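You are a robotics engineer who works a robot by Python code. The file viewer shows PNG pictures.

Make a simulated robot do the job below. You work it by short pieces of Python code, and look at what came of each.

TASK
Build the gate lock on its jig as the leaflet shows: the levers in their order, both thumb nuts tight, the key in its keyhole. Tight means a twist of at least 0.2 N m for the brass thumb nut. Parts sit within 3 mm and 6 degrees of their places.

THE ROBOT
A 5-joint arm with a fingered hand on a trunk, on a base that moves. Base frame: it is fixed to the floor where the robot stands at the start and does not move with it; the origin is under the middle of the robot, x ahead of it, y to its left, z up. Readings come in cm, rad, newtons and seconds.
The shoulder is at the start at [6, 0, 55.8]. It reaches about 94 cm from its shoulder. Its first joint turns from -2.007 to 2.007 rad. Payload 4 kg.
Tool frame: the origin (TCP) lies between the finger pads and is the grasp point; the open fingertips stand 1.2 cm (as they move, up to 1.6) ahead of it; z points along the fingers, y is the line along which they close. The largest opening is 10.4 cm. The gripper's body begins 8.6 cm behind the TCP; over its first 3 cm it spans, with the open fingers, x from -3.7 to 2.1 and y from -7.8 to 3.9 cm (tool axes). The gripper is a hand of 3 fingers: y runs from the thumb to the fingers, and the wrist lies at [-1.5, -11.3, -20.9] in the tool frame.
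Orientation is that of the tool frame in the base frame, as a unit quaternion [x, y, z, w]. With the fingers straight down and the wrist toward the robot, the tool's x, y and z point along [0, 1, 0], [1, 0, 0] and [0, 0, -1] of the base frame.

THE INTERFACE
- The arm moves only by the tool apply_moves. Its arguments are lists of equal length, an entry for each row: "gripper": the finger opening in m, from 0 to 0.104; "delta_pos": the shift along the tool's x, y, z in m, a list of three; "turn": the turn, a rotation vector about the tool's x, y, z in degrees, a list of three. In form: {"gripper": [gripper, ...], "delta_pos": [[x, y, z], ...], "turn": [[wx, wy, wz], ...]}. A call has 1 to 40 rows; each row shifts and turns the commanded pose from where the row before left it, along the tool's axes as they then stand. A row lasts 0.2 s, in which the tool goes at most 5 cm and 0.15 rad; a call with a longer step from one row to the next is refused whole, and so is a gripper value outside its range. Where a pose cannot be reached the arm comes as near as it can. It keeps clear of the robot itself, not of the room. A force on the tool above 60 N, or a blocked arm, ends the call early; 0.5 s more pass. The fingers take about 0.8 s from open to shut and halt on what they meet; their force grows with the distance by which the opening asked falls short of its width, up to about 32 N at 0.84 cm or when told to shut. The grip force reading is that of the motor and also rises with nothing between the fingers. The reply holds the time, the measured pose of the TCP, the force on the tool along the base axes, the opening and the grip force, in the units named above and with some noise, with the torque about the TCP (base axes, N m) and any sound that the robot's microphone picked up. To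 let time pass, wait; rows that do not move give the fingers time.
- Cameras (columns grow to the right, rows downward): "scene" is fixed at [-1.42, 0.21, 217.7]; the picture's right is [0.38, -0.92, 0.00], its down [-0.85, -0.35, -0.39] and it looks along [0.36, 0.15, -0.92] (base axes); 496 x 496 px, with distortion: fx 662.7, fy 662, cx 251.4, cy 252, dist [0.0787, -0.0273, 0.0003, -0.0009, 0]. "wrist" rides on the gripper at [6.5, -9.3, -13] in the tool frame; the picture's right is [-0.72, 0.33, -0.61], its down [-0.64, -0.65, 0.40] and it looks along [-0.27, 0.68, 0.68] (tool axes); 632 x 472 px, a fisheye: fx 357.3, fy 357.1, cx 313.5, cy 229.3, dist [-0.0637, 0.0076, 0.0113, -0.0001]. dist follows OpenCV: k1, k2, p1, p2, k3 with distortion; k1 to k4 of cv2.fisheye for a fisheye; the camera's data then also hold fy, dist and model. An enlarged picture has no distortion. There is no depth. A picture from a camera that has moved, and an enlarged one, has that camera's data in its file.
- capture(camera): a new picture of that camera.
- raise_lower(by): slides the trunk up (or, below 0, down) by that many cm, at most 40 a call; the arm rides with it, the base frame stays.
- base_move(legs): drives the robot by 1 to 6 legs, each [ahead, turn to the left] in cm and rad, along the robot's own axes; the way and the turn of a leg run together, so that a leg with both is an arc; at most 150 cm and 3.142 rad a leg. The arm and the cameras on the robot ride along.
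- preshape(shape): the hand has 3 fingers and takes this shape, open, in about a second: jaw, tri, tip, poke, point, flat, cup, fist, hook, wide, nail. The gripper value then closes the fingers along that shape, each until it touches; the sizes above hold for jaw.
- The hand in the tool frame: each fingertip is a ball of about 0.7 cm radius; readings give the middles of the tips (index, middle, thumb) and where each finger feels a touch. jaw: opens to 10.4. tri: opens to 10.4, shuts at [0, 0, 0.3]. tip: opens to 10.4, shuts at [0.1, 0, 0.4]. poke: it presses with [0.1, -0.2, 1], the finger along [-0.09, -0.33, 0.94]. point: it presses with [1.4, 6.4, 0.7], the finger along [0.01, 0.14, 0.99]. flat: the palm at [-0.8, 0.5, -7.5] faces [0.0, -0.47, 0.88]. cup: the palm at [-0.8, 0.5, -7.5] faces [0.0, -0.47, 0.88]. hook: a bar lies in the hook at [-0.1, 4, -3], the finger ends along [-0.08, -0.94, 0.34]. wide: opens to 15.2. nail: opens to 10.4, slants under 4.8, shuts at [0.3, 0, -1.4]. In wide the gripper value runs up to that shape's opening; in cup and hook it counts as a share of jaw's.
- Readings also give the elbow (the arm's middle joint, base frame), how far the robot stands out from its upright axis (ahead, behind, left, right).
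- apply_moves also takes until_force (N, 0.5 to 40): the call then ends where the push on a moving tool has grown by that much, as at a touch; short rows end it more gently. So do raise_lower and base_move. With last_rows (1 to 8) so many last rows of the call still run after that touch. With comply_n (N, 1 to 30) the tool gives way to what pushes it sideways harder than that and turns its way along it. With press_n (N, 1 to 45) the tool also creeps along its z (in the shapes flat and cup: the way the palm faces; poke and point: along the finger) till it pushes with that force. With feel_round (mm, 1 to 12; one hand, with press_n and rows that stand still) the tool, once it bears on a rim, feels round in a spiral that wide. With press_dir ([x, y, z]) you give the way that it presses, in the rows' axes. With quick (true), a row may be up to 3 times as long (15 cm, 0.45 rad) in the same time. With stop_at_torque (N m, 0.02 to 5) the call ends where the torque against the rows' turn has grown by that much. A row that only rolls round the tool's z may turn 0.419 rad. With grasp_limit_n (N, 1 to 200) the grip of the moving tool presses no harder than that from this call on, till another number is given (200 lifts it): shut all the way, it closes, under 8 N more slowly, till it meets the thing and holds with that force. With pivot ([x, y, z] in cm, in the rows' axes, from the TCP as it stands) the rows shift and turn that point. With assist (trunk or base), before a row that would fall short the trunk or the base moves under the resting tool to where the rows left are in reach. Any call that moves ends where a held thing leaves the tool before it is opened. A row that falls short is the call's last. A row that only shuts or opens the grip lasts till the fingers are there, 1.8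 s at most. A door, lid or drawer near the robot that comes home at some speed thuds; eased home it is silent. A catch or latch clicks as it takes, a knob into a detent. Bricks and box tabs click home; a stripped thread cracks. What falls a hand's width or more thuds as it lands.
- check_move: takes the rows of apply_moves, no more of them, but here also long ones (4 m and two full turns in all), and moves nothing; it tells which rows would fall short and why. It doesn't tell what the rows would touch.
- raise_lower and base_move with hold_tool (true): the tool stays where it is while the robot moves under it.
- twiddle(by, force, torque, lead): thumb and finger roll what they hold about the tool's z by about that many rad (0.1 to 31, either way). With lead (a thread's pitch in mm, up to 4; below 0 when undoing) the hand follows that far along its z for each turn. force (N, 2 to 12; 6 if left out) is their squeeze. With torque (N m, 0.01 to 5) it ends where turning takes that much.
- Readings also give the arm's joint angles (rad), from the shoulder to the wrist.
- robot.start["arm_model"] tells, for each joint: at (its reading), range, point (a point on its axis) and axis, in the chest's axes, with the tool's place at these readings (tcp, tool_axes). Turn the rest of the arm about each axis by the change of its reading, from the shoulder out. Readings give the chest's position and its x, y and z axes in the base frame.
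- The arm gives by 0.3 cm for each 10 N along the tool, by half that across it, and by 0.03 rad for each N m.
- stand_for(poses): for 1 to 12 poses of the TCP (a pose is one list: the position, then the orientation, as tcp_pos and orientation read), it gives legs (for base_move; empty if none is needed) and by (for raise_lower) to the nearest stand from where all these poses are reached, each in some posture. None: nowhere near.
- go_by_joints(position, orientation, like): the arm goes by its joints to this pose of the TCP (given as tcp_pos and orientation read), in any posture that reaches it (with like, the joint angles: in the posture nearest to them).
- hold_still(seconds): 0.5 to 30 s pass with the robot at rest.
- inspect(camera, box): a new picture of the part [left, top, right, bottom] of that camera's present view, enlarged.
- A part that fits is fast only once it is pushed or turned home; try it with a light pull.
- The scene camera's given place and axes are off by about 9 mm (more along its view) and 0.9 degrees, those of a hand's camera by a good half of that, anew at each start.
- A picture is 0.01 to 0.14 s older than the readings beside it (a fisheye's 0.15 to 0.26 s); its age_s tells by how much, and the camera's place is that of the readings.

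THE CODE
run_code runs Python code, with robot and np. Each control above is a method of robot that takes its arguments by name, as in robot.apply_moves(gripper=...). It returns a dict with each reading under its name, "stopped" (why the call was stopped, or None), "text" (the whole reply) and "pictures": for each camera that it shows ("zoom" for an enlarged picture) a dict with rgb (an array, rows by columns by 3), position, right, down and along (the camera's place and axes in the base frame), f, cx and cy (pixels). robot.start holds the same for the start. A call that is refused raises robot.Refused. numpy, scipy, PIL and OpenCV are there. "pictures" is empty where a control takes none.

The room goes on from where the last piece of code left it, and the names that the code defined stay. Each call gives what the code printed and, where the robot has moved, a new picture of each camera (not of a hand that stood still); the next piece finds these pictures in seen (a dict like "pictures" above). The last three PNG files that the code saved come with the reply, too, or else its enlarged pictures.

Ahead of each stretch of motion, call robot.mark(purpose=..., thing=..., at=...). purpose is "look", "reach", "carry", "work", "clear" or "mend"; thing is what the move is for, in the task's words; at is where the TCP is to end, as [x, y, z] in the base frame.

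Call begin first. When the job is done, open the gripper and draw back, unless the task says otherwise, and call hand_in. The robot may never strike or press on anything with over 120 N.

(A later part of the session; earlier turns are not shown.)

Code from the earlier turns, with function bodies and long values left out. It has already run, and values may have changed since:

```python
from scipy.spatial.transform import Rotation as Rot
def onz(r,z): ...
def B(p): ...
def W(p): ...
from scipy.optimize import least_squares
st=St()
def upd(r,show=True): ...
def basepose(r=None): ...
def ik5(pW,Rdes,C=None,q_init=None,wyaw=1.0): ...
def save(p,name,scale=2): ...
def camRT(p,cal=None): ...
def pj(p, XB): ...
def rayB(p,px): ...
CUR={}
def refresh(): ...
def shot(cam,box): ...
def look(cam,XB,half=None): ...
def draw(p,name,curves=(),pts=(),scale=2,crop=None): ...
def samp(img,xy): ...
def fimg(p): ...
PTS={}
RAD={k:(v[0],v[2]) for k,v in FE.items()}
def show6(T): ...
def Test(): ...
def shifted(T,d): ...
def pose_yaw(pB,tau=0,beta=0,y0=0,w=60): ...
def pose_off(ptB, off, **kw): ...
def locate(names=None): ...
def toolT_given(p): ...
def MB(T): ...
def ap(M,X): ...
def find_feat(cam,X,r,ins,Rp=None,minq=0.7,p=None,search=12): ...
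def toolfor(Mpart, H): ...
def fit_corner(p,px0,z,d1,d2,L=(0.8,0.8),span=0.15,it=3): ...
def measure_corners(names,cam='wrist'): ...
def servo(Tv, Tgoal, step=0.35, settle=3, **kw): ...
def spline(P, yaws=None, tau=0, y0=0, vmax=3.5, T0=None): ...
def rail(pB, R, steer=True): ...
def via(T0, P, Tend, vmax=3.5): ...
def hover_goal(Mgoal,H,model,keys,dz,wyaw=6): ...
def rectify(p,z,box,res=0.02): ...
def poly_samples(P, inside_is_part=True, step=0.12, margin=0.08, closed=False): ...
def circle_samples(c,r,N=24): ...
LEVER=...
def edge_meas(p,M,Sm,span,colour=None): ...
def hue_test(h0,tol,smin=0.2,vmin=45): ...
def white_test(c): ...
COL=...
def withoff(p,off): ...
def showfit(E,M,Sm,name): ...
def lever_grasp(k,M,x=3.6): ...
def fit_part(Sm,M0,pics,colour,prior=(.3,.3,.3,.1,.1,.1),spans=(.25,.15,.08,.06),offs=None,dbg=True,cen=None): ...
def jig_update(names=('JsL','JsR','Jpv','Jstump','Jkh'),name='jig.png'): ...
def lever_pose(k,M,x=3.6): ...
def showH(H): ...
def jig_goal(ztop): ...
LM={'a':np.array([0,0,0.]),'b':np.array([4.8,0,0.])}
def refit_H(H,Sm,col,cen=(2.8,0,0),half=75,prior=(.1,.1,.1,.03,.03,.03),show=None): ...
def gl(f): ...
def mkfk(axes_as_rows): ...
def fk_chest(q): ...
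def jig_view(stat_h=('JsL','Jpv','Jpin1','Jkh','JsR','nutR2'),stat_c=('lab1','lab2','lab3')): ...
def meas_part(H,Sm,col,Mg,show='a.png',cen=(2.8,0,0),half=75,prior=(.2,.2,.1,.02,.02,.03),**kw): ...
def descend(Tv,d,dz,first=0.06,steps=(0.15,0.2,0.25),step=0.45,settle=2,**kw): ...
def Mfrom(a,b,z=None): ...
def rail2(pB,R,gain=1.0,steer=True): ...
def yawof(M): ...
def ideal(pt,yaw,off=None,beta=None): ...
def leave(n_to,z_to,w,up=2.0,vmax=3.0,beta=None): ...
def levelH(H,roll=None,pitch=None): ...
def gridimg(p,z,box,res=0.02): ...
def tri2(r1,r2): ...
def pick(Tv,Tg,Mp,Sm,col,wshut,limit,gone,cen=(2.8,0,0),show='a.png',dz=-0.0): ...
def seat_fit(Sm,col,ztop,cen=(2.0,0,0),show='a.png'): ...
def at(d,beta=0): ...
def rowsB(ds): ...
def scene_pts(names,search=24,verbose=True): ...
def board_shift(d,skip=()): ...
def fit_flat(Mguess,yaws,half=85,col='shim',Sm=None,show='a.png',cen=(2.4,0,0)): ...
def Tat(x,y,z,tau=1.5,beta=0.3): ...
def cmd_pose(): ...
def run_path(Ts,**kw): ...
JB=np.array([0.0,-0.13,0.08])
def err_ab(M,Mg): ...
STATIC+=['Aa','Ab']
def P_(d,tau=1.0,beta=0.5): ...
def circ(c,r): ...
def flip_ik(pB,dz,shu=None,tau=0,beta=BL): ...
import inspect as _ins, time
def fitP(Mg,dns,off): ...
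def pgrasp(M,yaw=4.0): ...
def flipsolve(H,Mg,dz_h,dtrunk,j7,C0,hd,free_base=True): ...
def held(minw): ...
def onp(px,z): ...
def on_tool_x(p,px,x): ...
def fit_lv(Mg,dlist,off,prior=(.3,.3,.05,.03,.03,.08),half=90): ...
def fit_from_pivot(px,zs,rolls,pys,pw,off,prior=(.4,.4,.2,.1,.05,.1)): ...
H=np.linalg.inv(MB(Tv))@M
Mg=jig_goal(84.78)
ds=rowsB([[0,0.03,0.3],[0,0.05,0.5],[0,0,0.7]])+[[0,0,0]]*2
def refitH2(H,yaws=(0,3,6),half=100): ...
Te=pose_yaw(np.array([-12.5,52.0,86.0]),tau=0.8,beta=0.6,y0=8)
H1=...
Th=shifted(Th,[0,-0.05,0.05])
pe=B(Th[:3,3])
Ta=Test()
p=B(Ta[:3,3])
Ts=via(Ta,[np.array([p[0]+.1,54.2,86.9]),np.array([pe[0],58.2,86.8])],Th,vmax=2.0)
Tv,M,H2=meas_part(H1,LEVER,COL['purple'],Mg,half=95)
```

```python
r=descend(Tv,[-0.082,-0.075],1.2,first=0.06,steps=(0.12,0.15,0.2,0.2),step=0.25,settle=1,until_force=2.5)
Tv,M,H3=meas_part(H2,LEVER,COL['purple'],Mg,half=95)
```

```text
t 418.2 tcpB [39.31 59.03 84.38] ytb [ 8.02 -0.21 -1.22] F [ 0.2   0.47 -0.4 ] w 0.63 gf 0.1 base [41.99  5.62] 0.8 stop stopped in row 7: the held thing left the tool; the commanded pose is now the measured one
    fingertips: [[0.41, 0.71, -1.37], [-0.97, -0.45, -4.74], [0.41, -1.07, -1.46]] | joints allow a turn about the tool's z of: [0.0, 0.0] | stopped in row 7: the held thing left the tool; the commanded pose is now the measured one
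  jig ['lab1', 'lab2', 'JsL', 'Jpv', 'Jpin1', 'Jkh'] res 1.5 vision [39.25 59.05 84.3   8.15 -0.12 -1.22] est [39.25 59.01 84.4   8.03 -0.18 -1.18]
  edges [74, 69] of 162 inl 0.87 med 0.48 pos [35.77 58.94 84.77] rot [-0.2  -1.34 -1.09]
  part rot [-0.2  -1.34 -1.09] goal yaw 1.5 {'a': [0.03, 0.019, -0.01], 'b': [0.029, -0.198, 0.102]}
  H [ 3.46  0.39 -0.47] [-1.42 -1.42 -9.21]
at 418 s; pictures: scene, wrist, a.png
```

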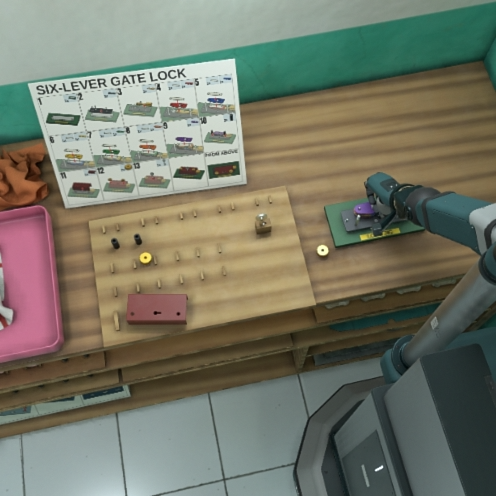

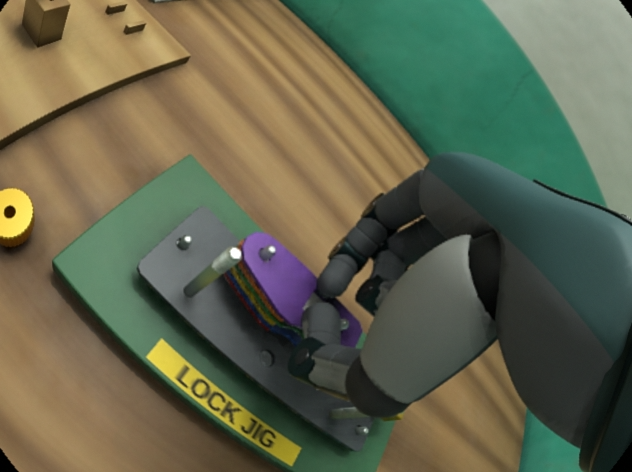

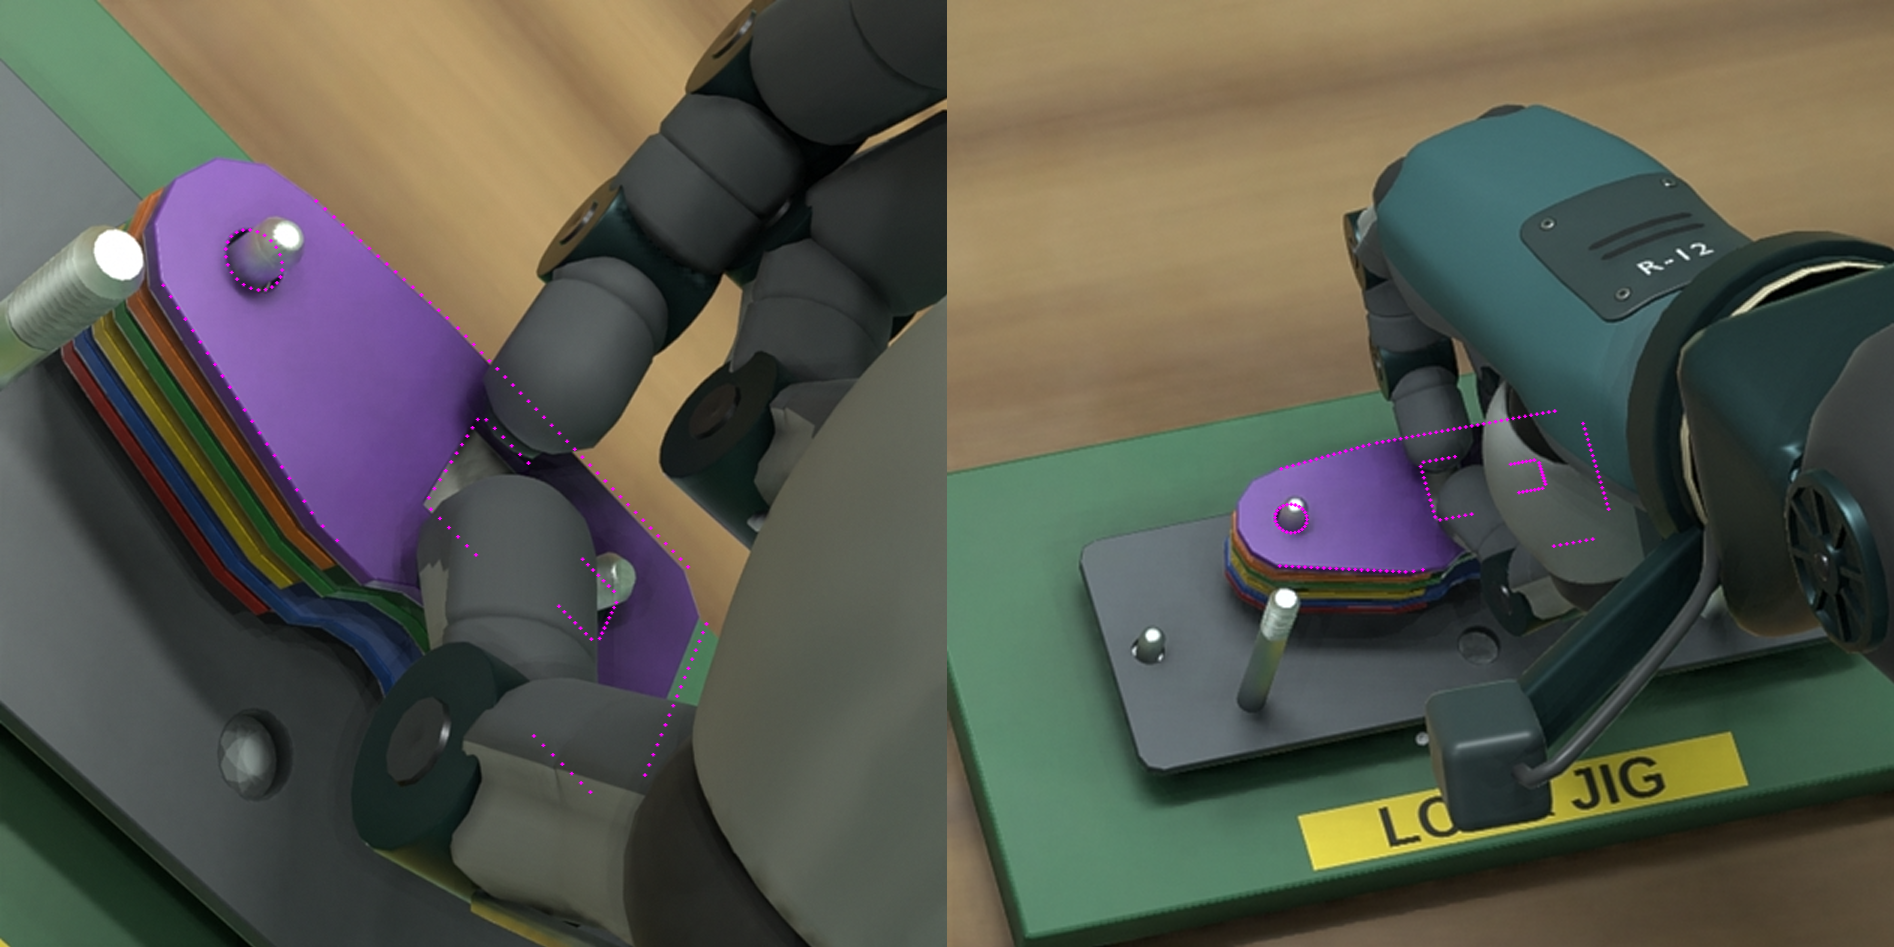

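```python
b=basepose(); 
Ta=Test(); p=B(Ta[:3,3]); Te=pose_yaw(np.array([b[0]-1.2,62.4,90.9]),tau=0,beta=0,y0=7); print(show6(Te))
robot.mark(purpose='clear',thing='purple lever',at=Te[:3,3].tolist())
r=run_path(via(Ta,[p+[0,0,2.0]],Te,vmax=2.5),grip=0.02,settle=1)
Tv,Ms=seat_fit(LEVER,COL['purple'],84.78)
out=scene_pts(['slv1','slv2','nutL','nutR2'])
ps=shot('scene',[100,215,200,340]); save(ps,'s.png',2); print(ps['rgb'].shape)
```

```text
[40.79 62.4  90.9   5.71 -0.    0.  ]
t 419.7 tcpB [40.69 62.31 91.15] ytb [ 5.87 -0.    0.  ] F [ 0.22 -0.03  0.3 ] w 1.97 gf 0.0 base [41.98  5.6 ] 0.8 stop None
    fingertips: [[0.21, 1.72, -1.44], [-0.89, -0.42, -4.76], [0.37, -1.85, -1.51]] | joints allow a turn about the tool's z of: [0.0, 0.0]
  jig ['lab1', 'lab2', 'JsL', 'Jpv', 'Jpin1', 'Jkh', 'JsR'] res 1.36 vision [40.73 62.4  90.86  5.82  0.06  0.17] est [40.65 62.33 91.06  5.71  0.07 -0.11]
  part rot [-1.31  0.42 -0.42] goal yaw 1.5 {'a': [0.032, -0.003, 84.848], 'b': [0.033, -0.164, 84.813]}
   slv1 (array([-18.9 ,  62.6 ,  84.08]), array([0.02, 0.01]))
   slv2 (array([-13.89,  62.61,  84.07]), array([0.02, 0.01]))
   nutL (array([-12.9 ,  57.98,  82.37]), array([0.  , 0.04]))
   nutR2 (array([26.01, 52.22, 81.34]), array([-0.,  0.]))
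(496, 496, 3)
at 420 s; pictures: scene, wrist, a.png, s.png
```

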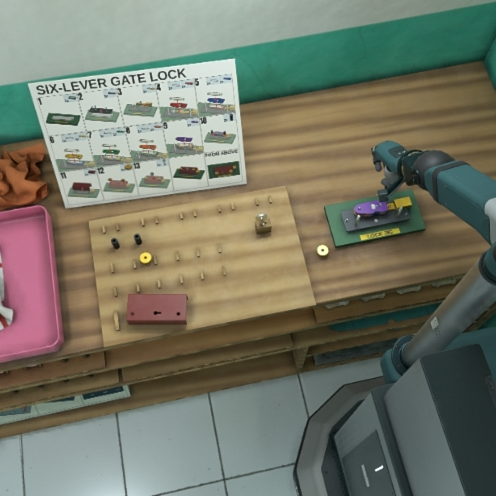

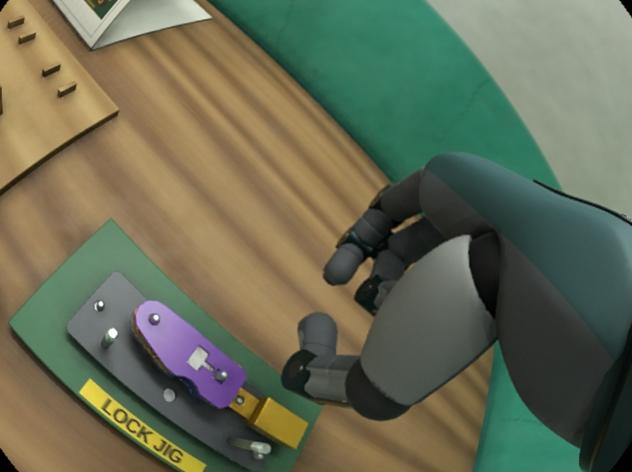

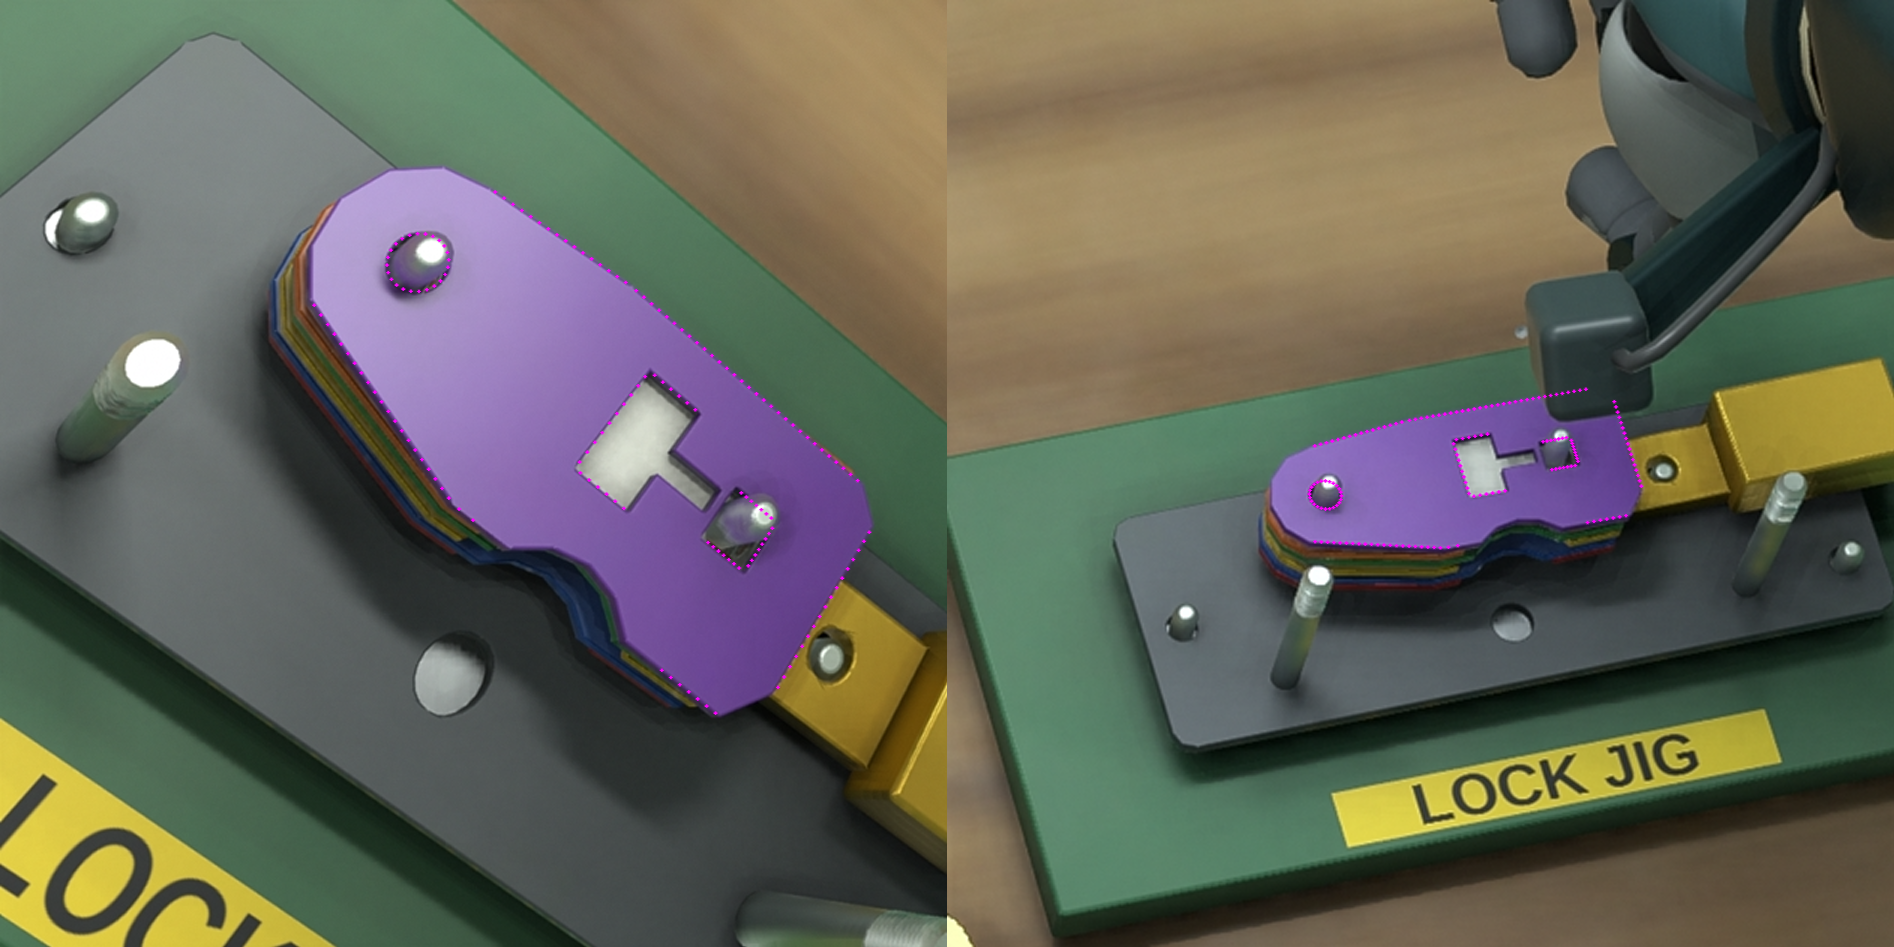

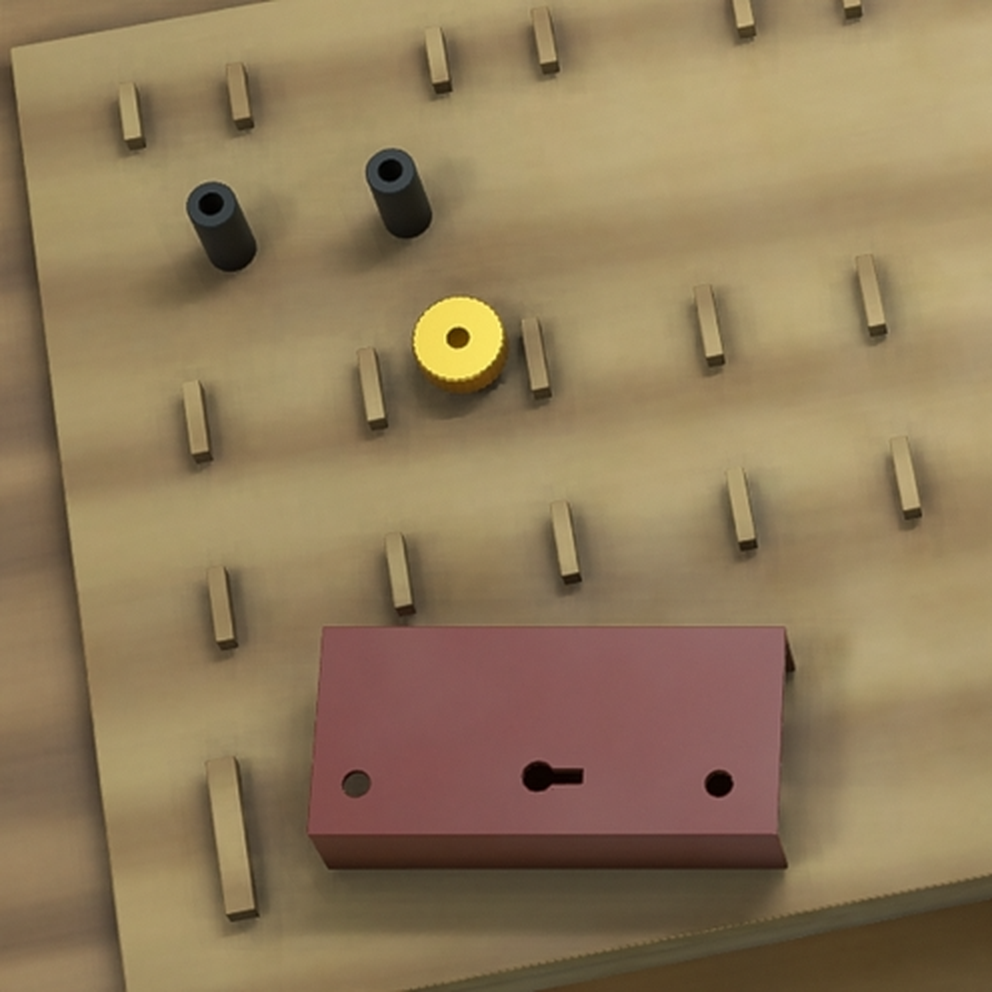

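```python
for k,px in (('cv1',(356,784)),('cv2',(719,783)),('cvk',(537,776))):
    x0=np.array(px)/2-.25; X=onz(rayB(ps,x0),84.08); f=find_feat('scene',X,0.35,True,search=6,minq=0.5)
    if f: X=onz(rayB(f[0],f[1]),84.08)
    print(k,X,f[3] if f else None, RAD.get(k)); PTS[k]=X
for px in ((323,627),(785,628),(778,834),(308,834)): print(onz(rayB(ps,np.array(px)/2-.25),84.08))
d=PTS['cv2']-PTS['cv1']; print(np.linalg.norm(d),np.degrees(np.arctan2(d[1],d[0])))
for k in ('slv1','slv2','nutL'): PTS[k]=out[k]
print(STATIC, RAD['slv1'])
robot.mark(purpose='reach',thing='first sleeve',at=W([-13.9,62.6,83.85]).tolist())
r=upd(robot.preshape(shape='jaw')); st.grip=0.104
b=basepose(); r=upd(robot.base_move(legs=[[float(-12.5-b[0]),0.0]]))
```

```text
cv1 [-17.18  45.03  84.08] 0.725 (0.38, 0)
cv2 [-7.79 43.15 84.08] 0.875 (0.38, 0)
cvk [-12.47  44.25  84.08] 0.675 None
[-17.49  49.63  84.08]
[-5.35 47.1  84.08]
[-6.48 41.46 84.08]
[-18.64  43.97  84.08]
9.58136224380617 -11.302842000165867
['nutL', 'slv1', 'slv2'] (0.33, 0)
t 420.6 tcpB [40.69 62.31 91.12] ytb [ 5.87 -0.    0.  ] F [-0.92 -0.1  -0.1 ] w 9.67 gf 0.0 base [41.99  5.61] 0.8 stop None
    fingertips: [[0.49, 5.67, 0.34], [-1.12, 5.55, 0.38], [0.14, -5.83, 0.19]]
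t 423.9 tcpB [-14.56  61.47  91.1 ] ytb [ 6.02  0.05 -0.1 ] F [0.73 0.35 0.8 ] w 9.6 gf 0.1 base [-13.26   4.8 ] 0.97 stop None
    fingertips: [[0.61, 5.68, 0.29], [-1.07, 5.99, 0.42], [0.01, -5.88, 0.13]]
at 424 s; pictures: scene, wrist, 2479_zoom.png, 2480_zoom.png, 2481_zoom.png
```

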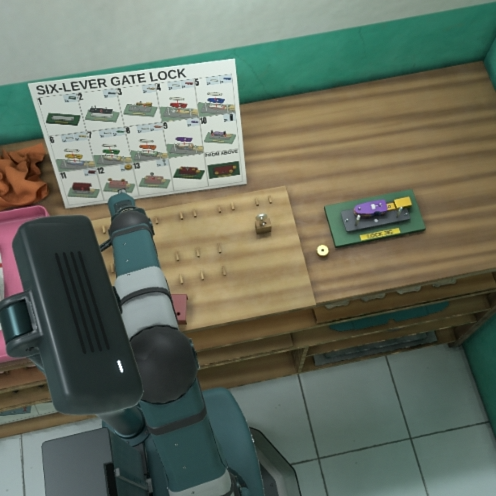

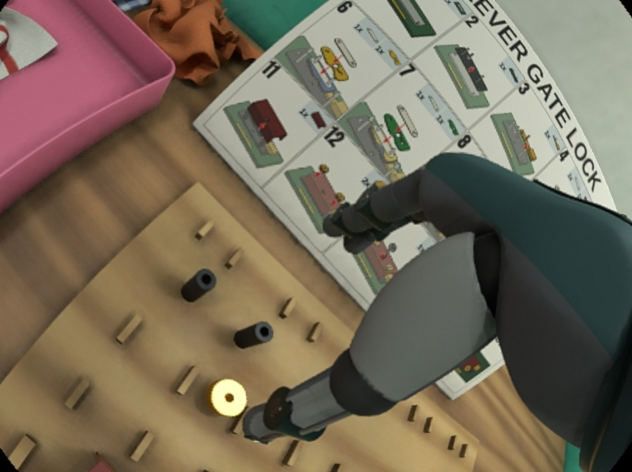

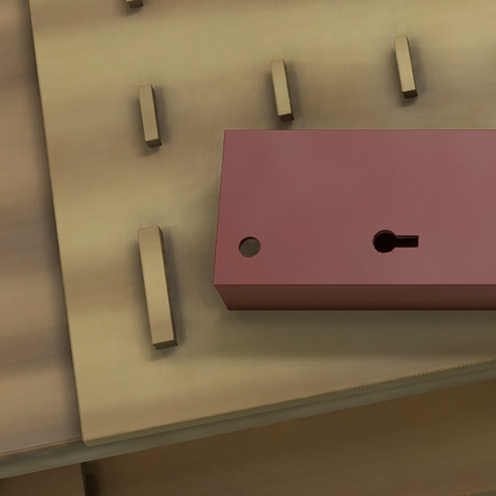

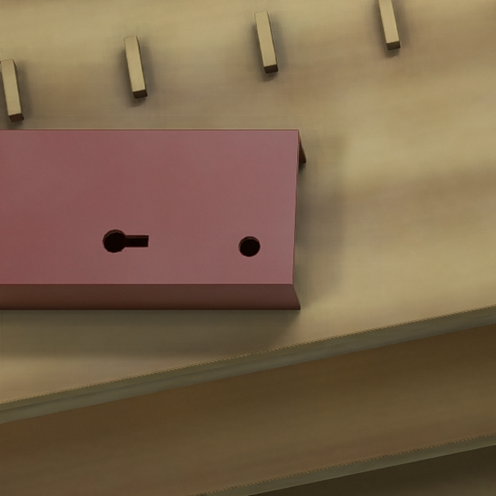

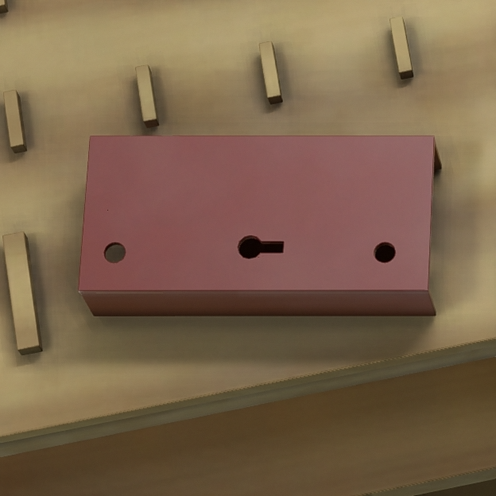

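```python
jig_update()
for k in ('JsL','JsR'):
    T=pose_yaw(PTS[k]+[0,0,3],y0=-35); q,_=ik5(T[:3,3],T[:3,:3],q_init=[-.9,.7,0,1.2,0,.4,0]); print(k,show6(T),q.round(2))
Tv,off=locate()
SO=np.array([-0.22,0.12,0.35])
def sl_grasp(k,dz=0): return pose_off(np.r_[PTS[k][:2],83.5+dz],SO,tau=0,beta=0,y0=8)
Tg=sl_grasp('slv2'); Th=sl_grasp('slv2',1.3)
q,Ta=ik5(Tv[:3,3],Tv[:3,:3]); Ta[:3,3]=Tv[:3,3]
Ts=via(Ta,[B(Th[:3,3])+[0,0,2.0]],Th,vmax=1.8); N=len(Ts)-1; print(N)
r=run_path(Ts,grip=[max(0.028,0.104-0.076*(i+1)/3) for i in range(N)]+[0.028]*3,settle=3)
Tv,off=locate(); print(show6(Tg)); pw=look('wrist',PTS['slv2'],80); save(pw,'z.png',1)
```

```text
JsL [34.61 56.31 86.93] moved [-0.  0.]
   JsR [44.22 56.41 86.93] moved [0. 0.]
   Jpv [35.76 58.93 85.38] moved [0.01 0.  ]
   Jstump [40.52 58.99 85.4 ] moved [ 0.   -0.06]
   Jkh [39.4  56.55 82.32] moved [0. 0.]
JsL [ 34.61  56.31  89.93 -40.48  -0.     0.  ] [-0.85  0.63  0.    1.51  0.    0.35  0.  ]
JsR [ 44.22  56.41  89.93 -46.18  -0.     0.  ] [-0.75  0.83  0.    1.16  0.    0.5   0.  ]
  loc 3 res 0.19 vision [-14.87  61.43  91.02   5.99   0.01  -0.14] est [-14.7   61.52  91.08   5.97   0.02  -0.22]
5
t 431.3 tcpB [-14.    62.6   85.24] ytb [ 5.4  -0.1  -0.05] F [ 0.06  0.08 -0.4 ] w 2.94 gf 0.1 base [-13.26   4.8 ] 0.97 stop None
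    mean force: [0.13, 0.02, 0.15] | fingertips: [[0.55, 2.12, 0.4], [-1.11, 2.2, 0.37], [-0.01, -2.14, 0.2]] | joints allow a turn about the tool's z of: [0.0, 0.0]
  loc 3 res 0.25 vision [-14.11  62.49  85.22   5.43  -0.17  -0.07] est [-13.98  62.59  85.22   5.31  -0.1   -0.1 ]
[-14.1   62.47  83.85   5.27  -0.     0.  ]
at 431 s; pictures: scene, wrist, jig.png, z.png
```

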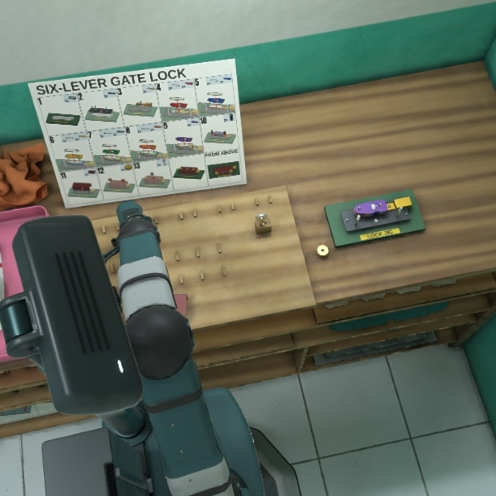

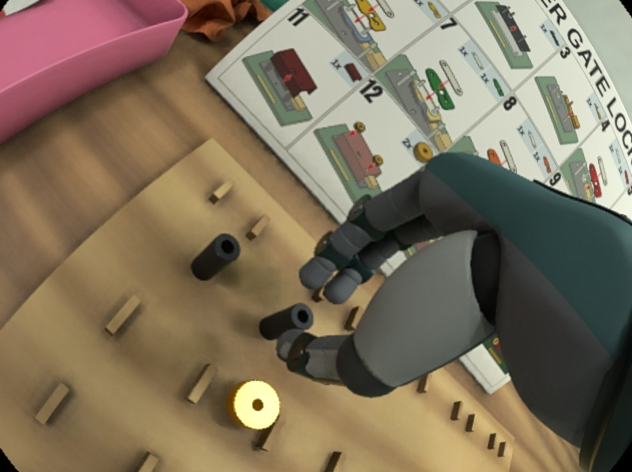

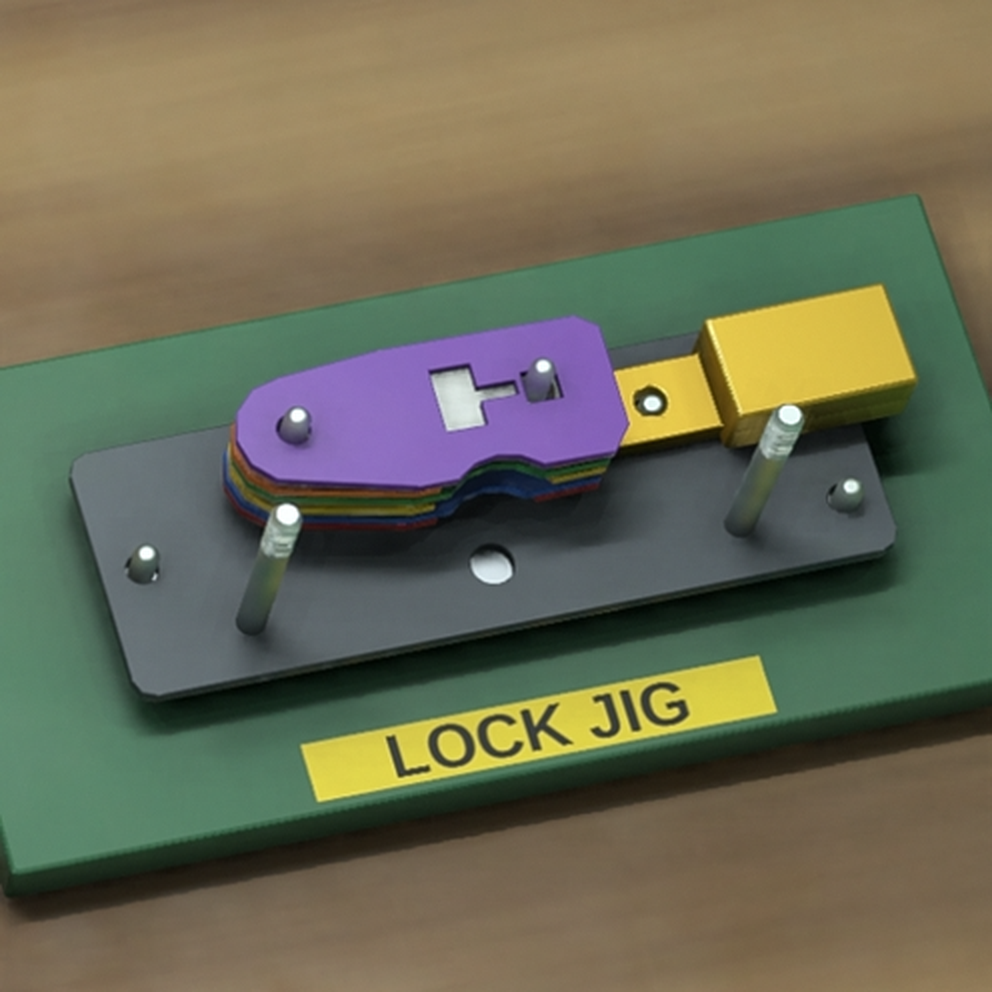

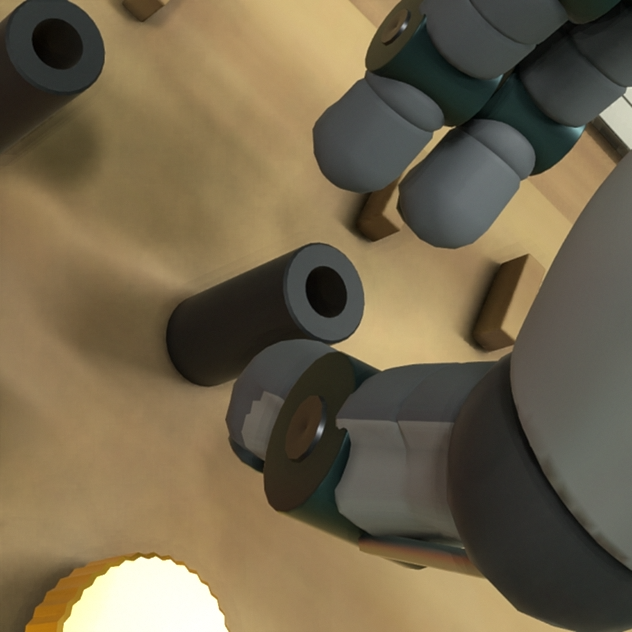

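```python
r=servo(Tv,Tg,step=0.5,settle=1,until_force=3)
r=upd(robot.apply_moves(gripper=[0.0]*2,delta_pos=[[0,0,0]]*2,turn=[[0,0,0]]*2,grasp_limit_n=6)); st.grip=0.0
STATIC.remove('slv2')
Tv,off=locate(); pw=look('wrist',PTS['slv2']-[0,0,1.3],60); save(pw,'z.png',1)
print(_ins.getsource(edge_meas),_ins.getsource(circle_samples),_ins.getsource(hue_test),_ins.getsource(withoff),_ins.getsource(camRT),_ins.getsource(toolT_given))
```

```text
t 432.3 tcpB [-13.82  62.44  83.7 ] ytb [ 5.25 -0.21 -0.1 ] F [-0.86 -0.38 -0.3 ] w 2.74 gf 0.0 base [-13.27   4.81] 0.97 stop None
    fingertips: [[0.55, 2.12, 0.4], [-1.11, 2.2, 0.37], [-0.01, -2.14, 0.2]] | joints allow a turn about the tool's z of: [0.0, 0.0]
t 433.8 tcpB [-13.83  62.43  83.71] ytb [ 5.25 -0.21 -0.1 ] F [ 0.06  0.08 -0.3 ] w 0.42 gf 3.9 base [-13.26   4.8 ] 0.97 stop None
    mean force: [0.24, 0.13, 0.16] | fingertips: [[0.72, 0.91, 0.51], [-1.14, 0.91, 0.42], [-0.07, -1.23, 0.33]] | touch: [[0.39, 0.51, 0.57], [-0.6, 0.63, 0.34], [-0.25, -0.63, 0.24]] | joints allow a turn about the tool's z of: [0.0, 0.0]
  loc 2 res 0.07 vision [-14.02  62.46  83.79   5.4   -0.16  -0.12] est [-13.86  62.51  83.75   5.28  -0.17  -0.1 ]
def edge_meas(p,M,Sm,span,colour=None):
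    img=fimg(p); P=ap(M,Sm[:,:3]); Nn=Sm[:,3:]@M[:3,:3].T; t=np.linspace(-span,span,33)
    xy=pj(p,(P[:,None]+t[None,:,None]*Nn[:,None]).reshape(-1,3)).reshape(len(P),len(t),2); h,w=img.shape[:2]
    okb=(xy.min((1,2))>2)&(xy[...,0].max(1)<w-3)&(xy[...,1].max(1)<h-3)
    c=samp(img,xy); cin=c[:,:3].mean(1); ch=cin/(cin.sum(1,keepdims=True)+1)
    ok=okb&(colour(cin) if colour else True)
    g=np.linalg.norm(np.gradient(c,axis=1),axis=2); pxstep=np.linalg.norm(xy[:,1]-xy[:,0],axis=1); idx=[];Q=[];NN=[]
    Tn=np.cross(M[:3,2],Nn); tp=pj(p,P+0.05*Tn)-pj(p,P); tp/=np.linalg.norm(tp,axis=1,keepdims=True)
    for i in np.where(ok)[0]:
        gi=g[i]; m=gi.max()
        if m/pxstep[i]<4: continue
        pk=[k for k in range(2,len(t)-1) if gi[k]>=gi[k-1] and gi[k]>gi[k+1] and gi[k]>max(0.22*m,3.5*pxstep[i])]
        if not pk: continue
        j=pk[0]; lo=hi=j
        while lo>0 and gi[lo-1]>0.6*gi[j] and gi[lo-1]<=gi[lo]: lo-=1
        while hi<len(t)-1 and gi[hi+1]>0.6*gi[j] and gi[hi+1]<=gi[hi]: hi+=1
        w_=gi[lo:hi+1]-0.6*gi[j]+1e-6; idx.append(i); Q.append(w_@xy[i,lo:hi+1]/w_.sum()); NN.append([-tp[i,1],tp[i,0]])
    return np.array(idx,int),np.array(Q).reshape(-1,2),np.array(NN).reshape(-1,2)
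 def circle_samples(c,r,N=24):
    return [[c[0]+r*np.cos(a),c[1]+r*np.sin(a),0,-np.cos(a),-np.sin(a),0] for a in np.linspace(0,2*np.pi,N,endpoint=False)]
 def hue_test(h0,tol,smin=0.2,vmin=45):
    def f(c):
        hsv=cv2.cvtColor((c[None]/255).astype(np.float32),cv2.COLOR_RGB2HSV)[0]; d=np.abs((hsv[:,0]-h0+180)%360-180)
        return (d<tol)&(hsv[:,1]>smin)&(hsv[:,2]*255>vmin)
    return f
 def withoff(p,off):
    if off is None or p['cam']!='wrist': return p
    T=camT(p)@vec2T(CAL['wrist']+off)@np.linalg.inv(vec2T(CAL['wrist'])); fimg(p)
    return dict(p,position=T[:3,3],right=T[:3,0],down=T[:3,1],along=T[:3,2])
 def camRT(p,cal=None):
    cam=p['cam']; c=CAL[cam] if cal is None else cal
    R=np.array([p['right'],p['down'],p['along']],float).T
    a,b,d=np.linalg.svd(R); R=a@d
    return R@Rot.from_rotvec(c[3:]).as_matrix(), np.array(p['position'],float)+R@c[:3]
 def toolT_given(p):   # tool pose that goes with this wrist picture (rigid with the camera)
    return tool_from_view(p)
at 434 s; pictures: scene, wrist, z.png
```

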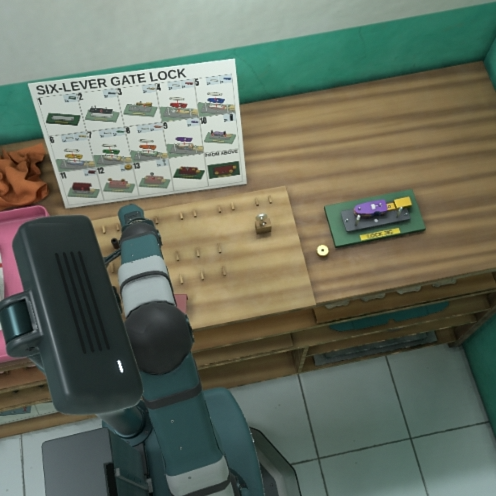

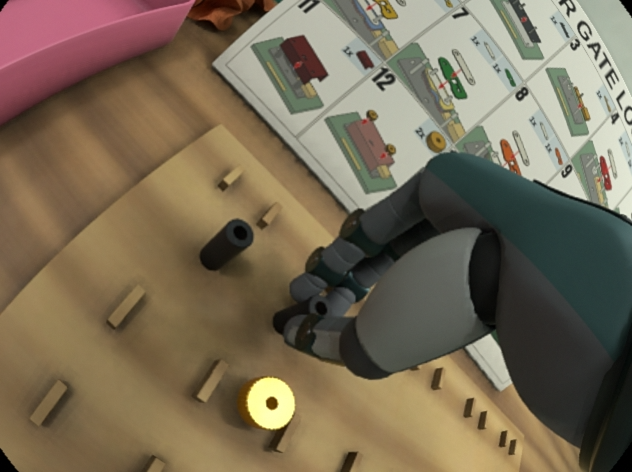

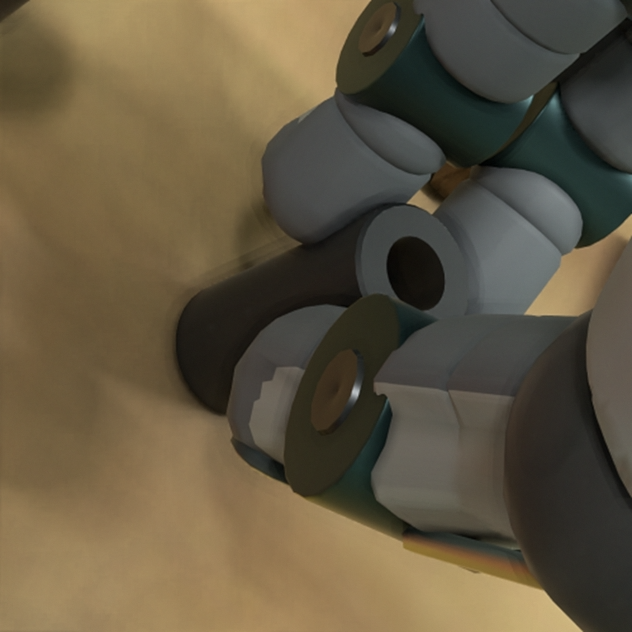

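```python
def cyl_edges(p,top,bot,r,span=0.15,arcs=True):
    # outline samples of a dark cylinder: lower rim (towards the camera) and both flanks
    img=fimg(p); o=rayB(p,np.array([p['cx'],p['cy']]))[0]; a=(top-bot)/np.linalg.norm(top-bot); v=o-bot; v-=a*(v@a); dist=np.linalg.norm(v); e1=v/dist; e2=np.cross(a,e1); ph=np.arccos(r/dist)
    S=[(0,t,) for t in np.linspace(-ph,ph,30)]+[(s,sg*ph) for sg in (1,-1) for s in np.linspace(0.05,0.95,16)]; out=[]
    for s,t in S:
        nn=e1*np.cos(t)+e2*np.sin(t); X=bot+(top-bot)*s+r*nn; tg=np.cross(a,nn) if s==0 else a
        x=pj(p,X); tp=pj(p,X+0.02*tg)-x; tp/=np.linalg.norm(tp); N2=np.array([-tp[1],tp[0]])
        if N2@(x-pj(p,bot+(top-bot)*max(s,0.3)))<0: N2=-N2
        k=np.linalg.norm(pj(p,X+0.1*e2)-x)*10; ts=np.linspace(-span,span,41)*k; xy=x+ts[:,None]*N2
        if xy.min()<3 or xy.max()>img.shape[0]-4: continue
        c=samp(img,xy[None])[0]; L=c.mean(1)
        if L[:5].mean()>75: continue
        g=np.gradient(L); j=int(np.argmax(g))
        if j<2 or j>38 or L[min(j+4,40)]-L[max(j-4,0)]<14: continue
        w=np.clip(g[j-2:j+3],0,None); out.append((s,t,w@xy[j-2:j+3]/w.sum(),N2,nn))
    return out
def sleeve_fit(p,top0,bot0,sz=0.03,L=3.23,r=0.65,bore=True,show='a.png'):
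    top,bot=np.array(top0,float),np.array(bot0,float); f=None
    if bore:
        ff=find_feat('wrist',top,0.33,0,p=p,search=18,minq=0.6); f=ff[1] if ff else None
    for span in (0.25,0.12,0.07):
        E=cyl_edges(p,top,bot,r,span)
        def res(x):
            t=x[:3]; d=np.array([x[3],x[4],-1]); d=d/np.linalg.norm(d); b=t+L*d
            e=[(pj(p,b+(t-b)*s+r*nn)-Q)@N2 for s,_,Q,N2,nn in E]; e=np.array(e)/1.0
            e=np.sign(e)*1.5*np.sqrt(np.log1p((e/1.5)**2))
            return np.r_[e,(pj(p,t)-f)*3 if f is not None else [],(t[2]-top0[2])/sz*3,(t[:2]-np.array(top0)[:2])/0.3,(x[3:]-(np.array(bot0)-top0)[:2]/L)/0.1]
        s=least_squares(res,np.r_[top,(bot-top)[:2]/L]); x=s.x; top=x[:3]; d=np.array([x[3],x[4],-1]); bot=top+L*d/np.linalg.norm(d)
    print('  sleeve n',len(E),'med',np.median(np.abs(s.fun[:len(E)])).round(2),'bore',f is not None,'top',top,'bot',bot,'tilt',np.degrees(x[3:]))
    if show: draw(p,show,curves=[circ(top,r),circ(top,.33),circ(bot,r)],pts=[e[2] for e in E],scale=1.5)
    return top,bot
pwo=withoff(pw,off)
top,bot=sleeve_fit(pwo,np.r_[PTS['slv2'][:2],84.08],np.r_[PTS['slv2'][:2],80.85])
Mi=np.linalg.inv(MB(Tv)); St,Sb=ap(Mi,top),ap(Mi,bot); print(St,Sb)
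```

```text
sleeve n 39 med 1.64 bore True top [-13.82  62.62  84.08] bot [-13.84  62.56  80.85] tilt [-0.39 -1.1 ]
[-0.21  0.13 -0.29] [-0.18  0.07  2.94]
at 434 s; pictures: a.png
```

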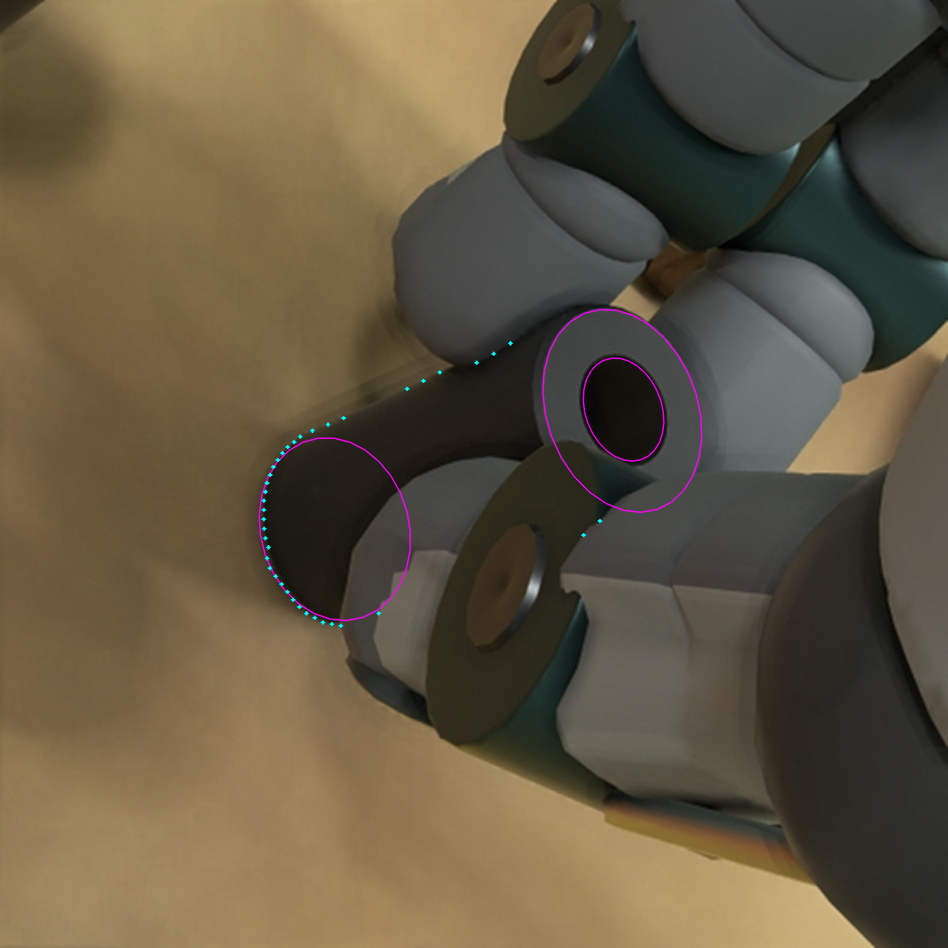

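```python
p1=withoff(look('wrist',PTS['slv1']-[0,0,1.5],53),off)
for r_ in (0.65,0.68,0.70,0.72):
    print(r_); sleeve_fit(p1,PTS['slv1'],np.r_[PTS['slv1'][:2],80.85],r=r_,show='b.png' if r_==0.70 else None)
    sleeve_fit(pwo,top,bot,r=r_,show='a.png' if r_==0.70 else None)
```

```text
0.65
  sleeve n 50 med 1.83 bore True top [-18.9   62.59  84.08] bot [-18.93  62.58  80.85] tilt [-0.63 -0.22]
  sleeve n 39 med 1.65 bore True top [-13.82  62.62  84.09] bot [-13.84  62.55  80.86] tilt [-0.36 -1.12]
0.68
  sleeve n 48 med 0.98 bore True top [-18.9   62.59  84.09] bot [-18.91  62.61  80.86] tilt [-0.19  0.27]
  sleeve n 38 med 1.34 bore True top [-13.82  62.61  84.09] bot [-13.81  62.58  80.86] tilt [ 0.13 -0.63]
0.7
  sleeve n 48 med 0.11 bore True top [-18.9   62.6   84.08] bot [-18.89  62.64  80.85] tilt [0.04 0.65]
  sleeve n 38 med 0.88 bore True top [-13.82  62.61  84.09] bot [-13.79  62.6   80.86] tilt [ 0.52 -0.25]
0.72
  sleeve n 48 med 0.75 bore True top [-18.89  62.61  84.07] bot [-18.88  62.66  80.84] tilt [0.28 1.01]
  sleeve n 37 med 0.8 bore True top [-13.81  62.62  84.08] bot [-13.76  62.62  80.85] tilt [0.92 0.09]
at 434 s; pictures: b.png, a.png
```

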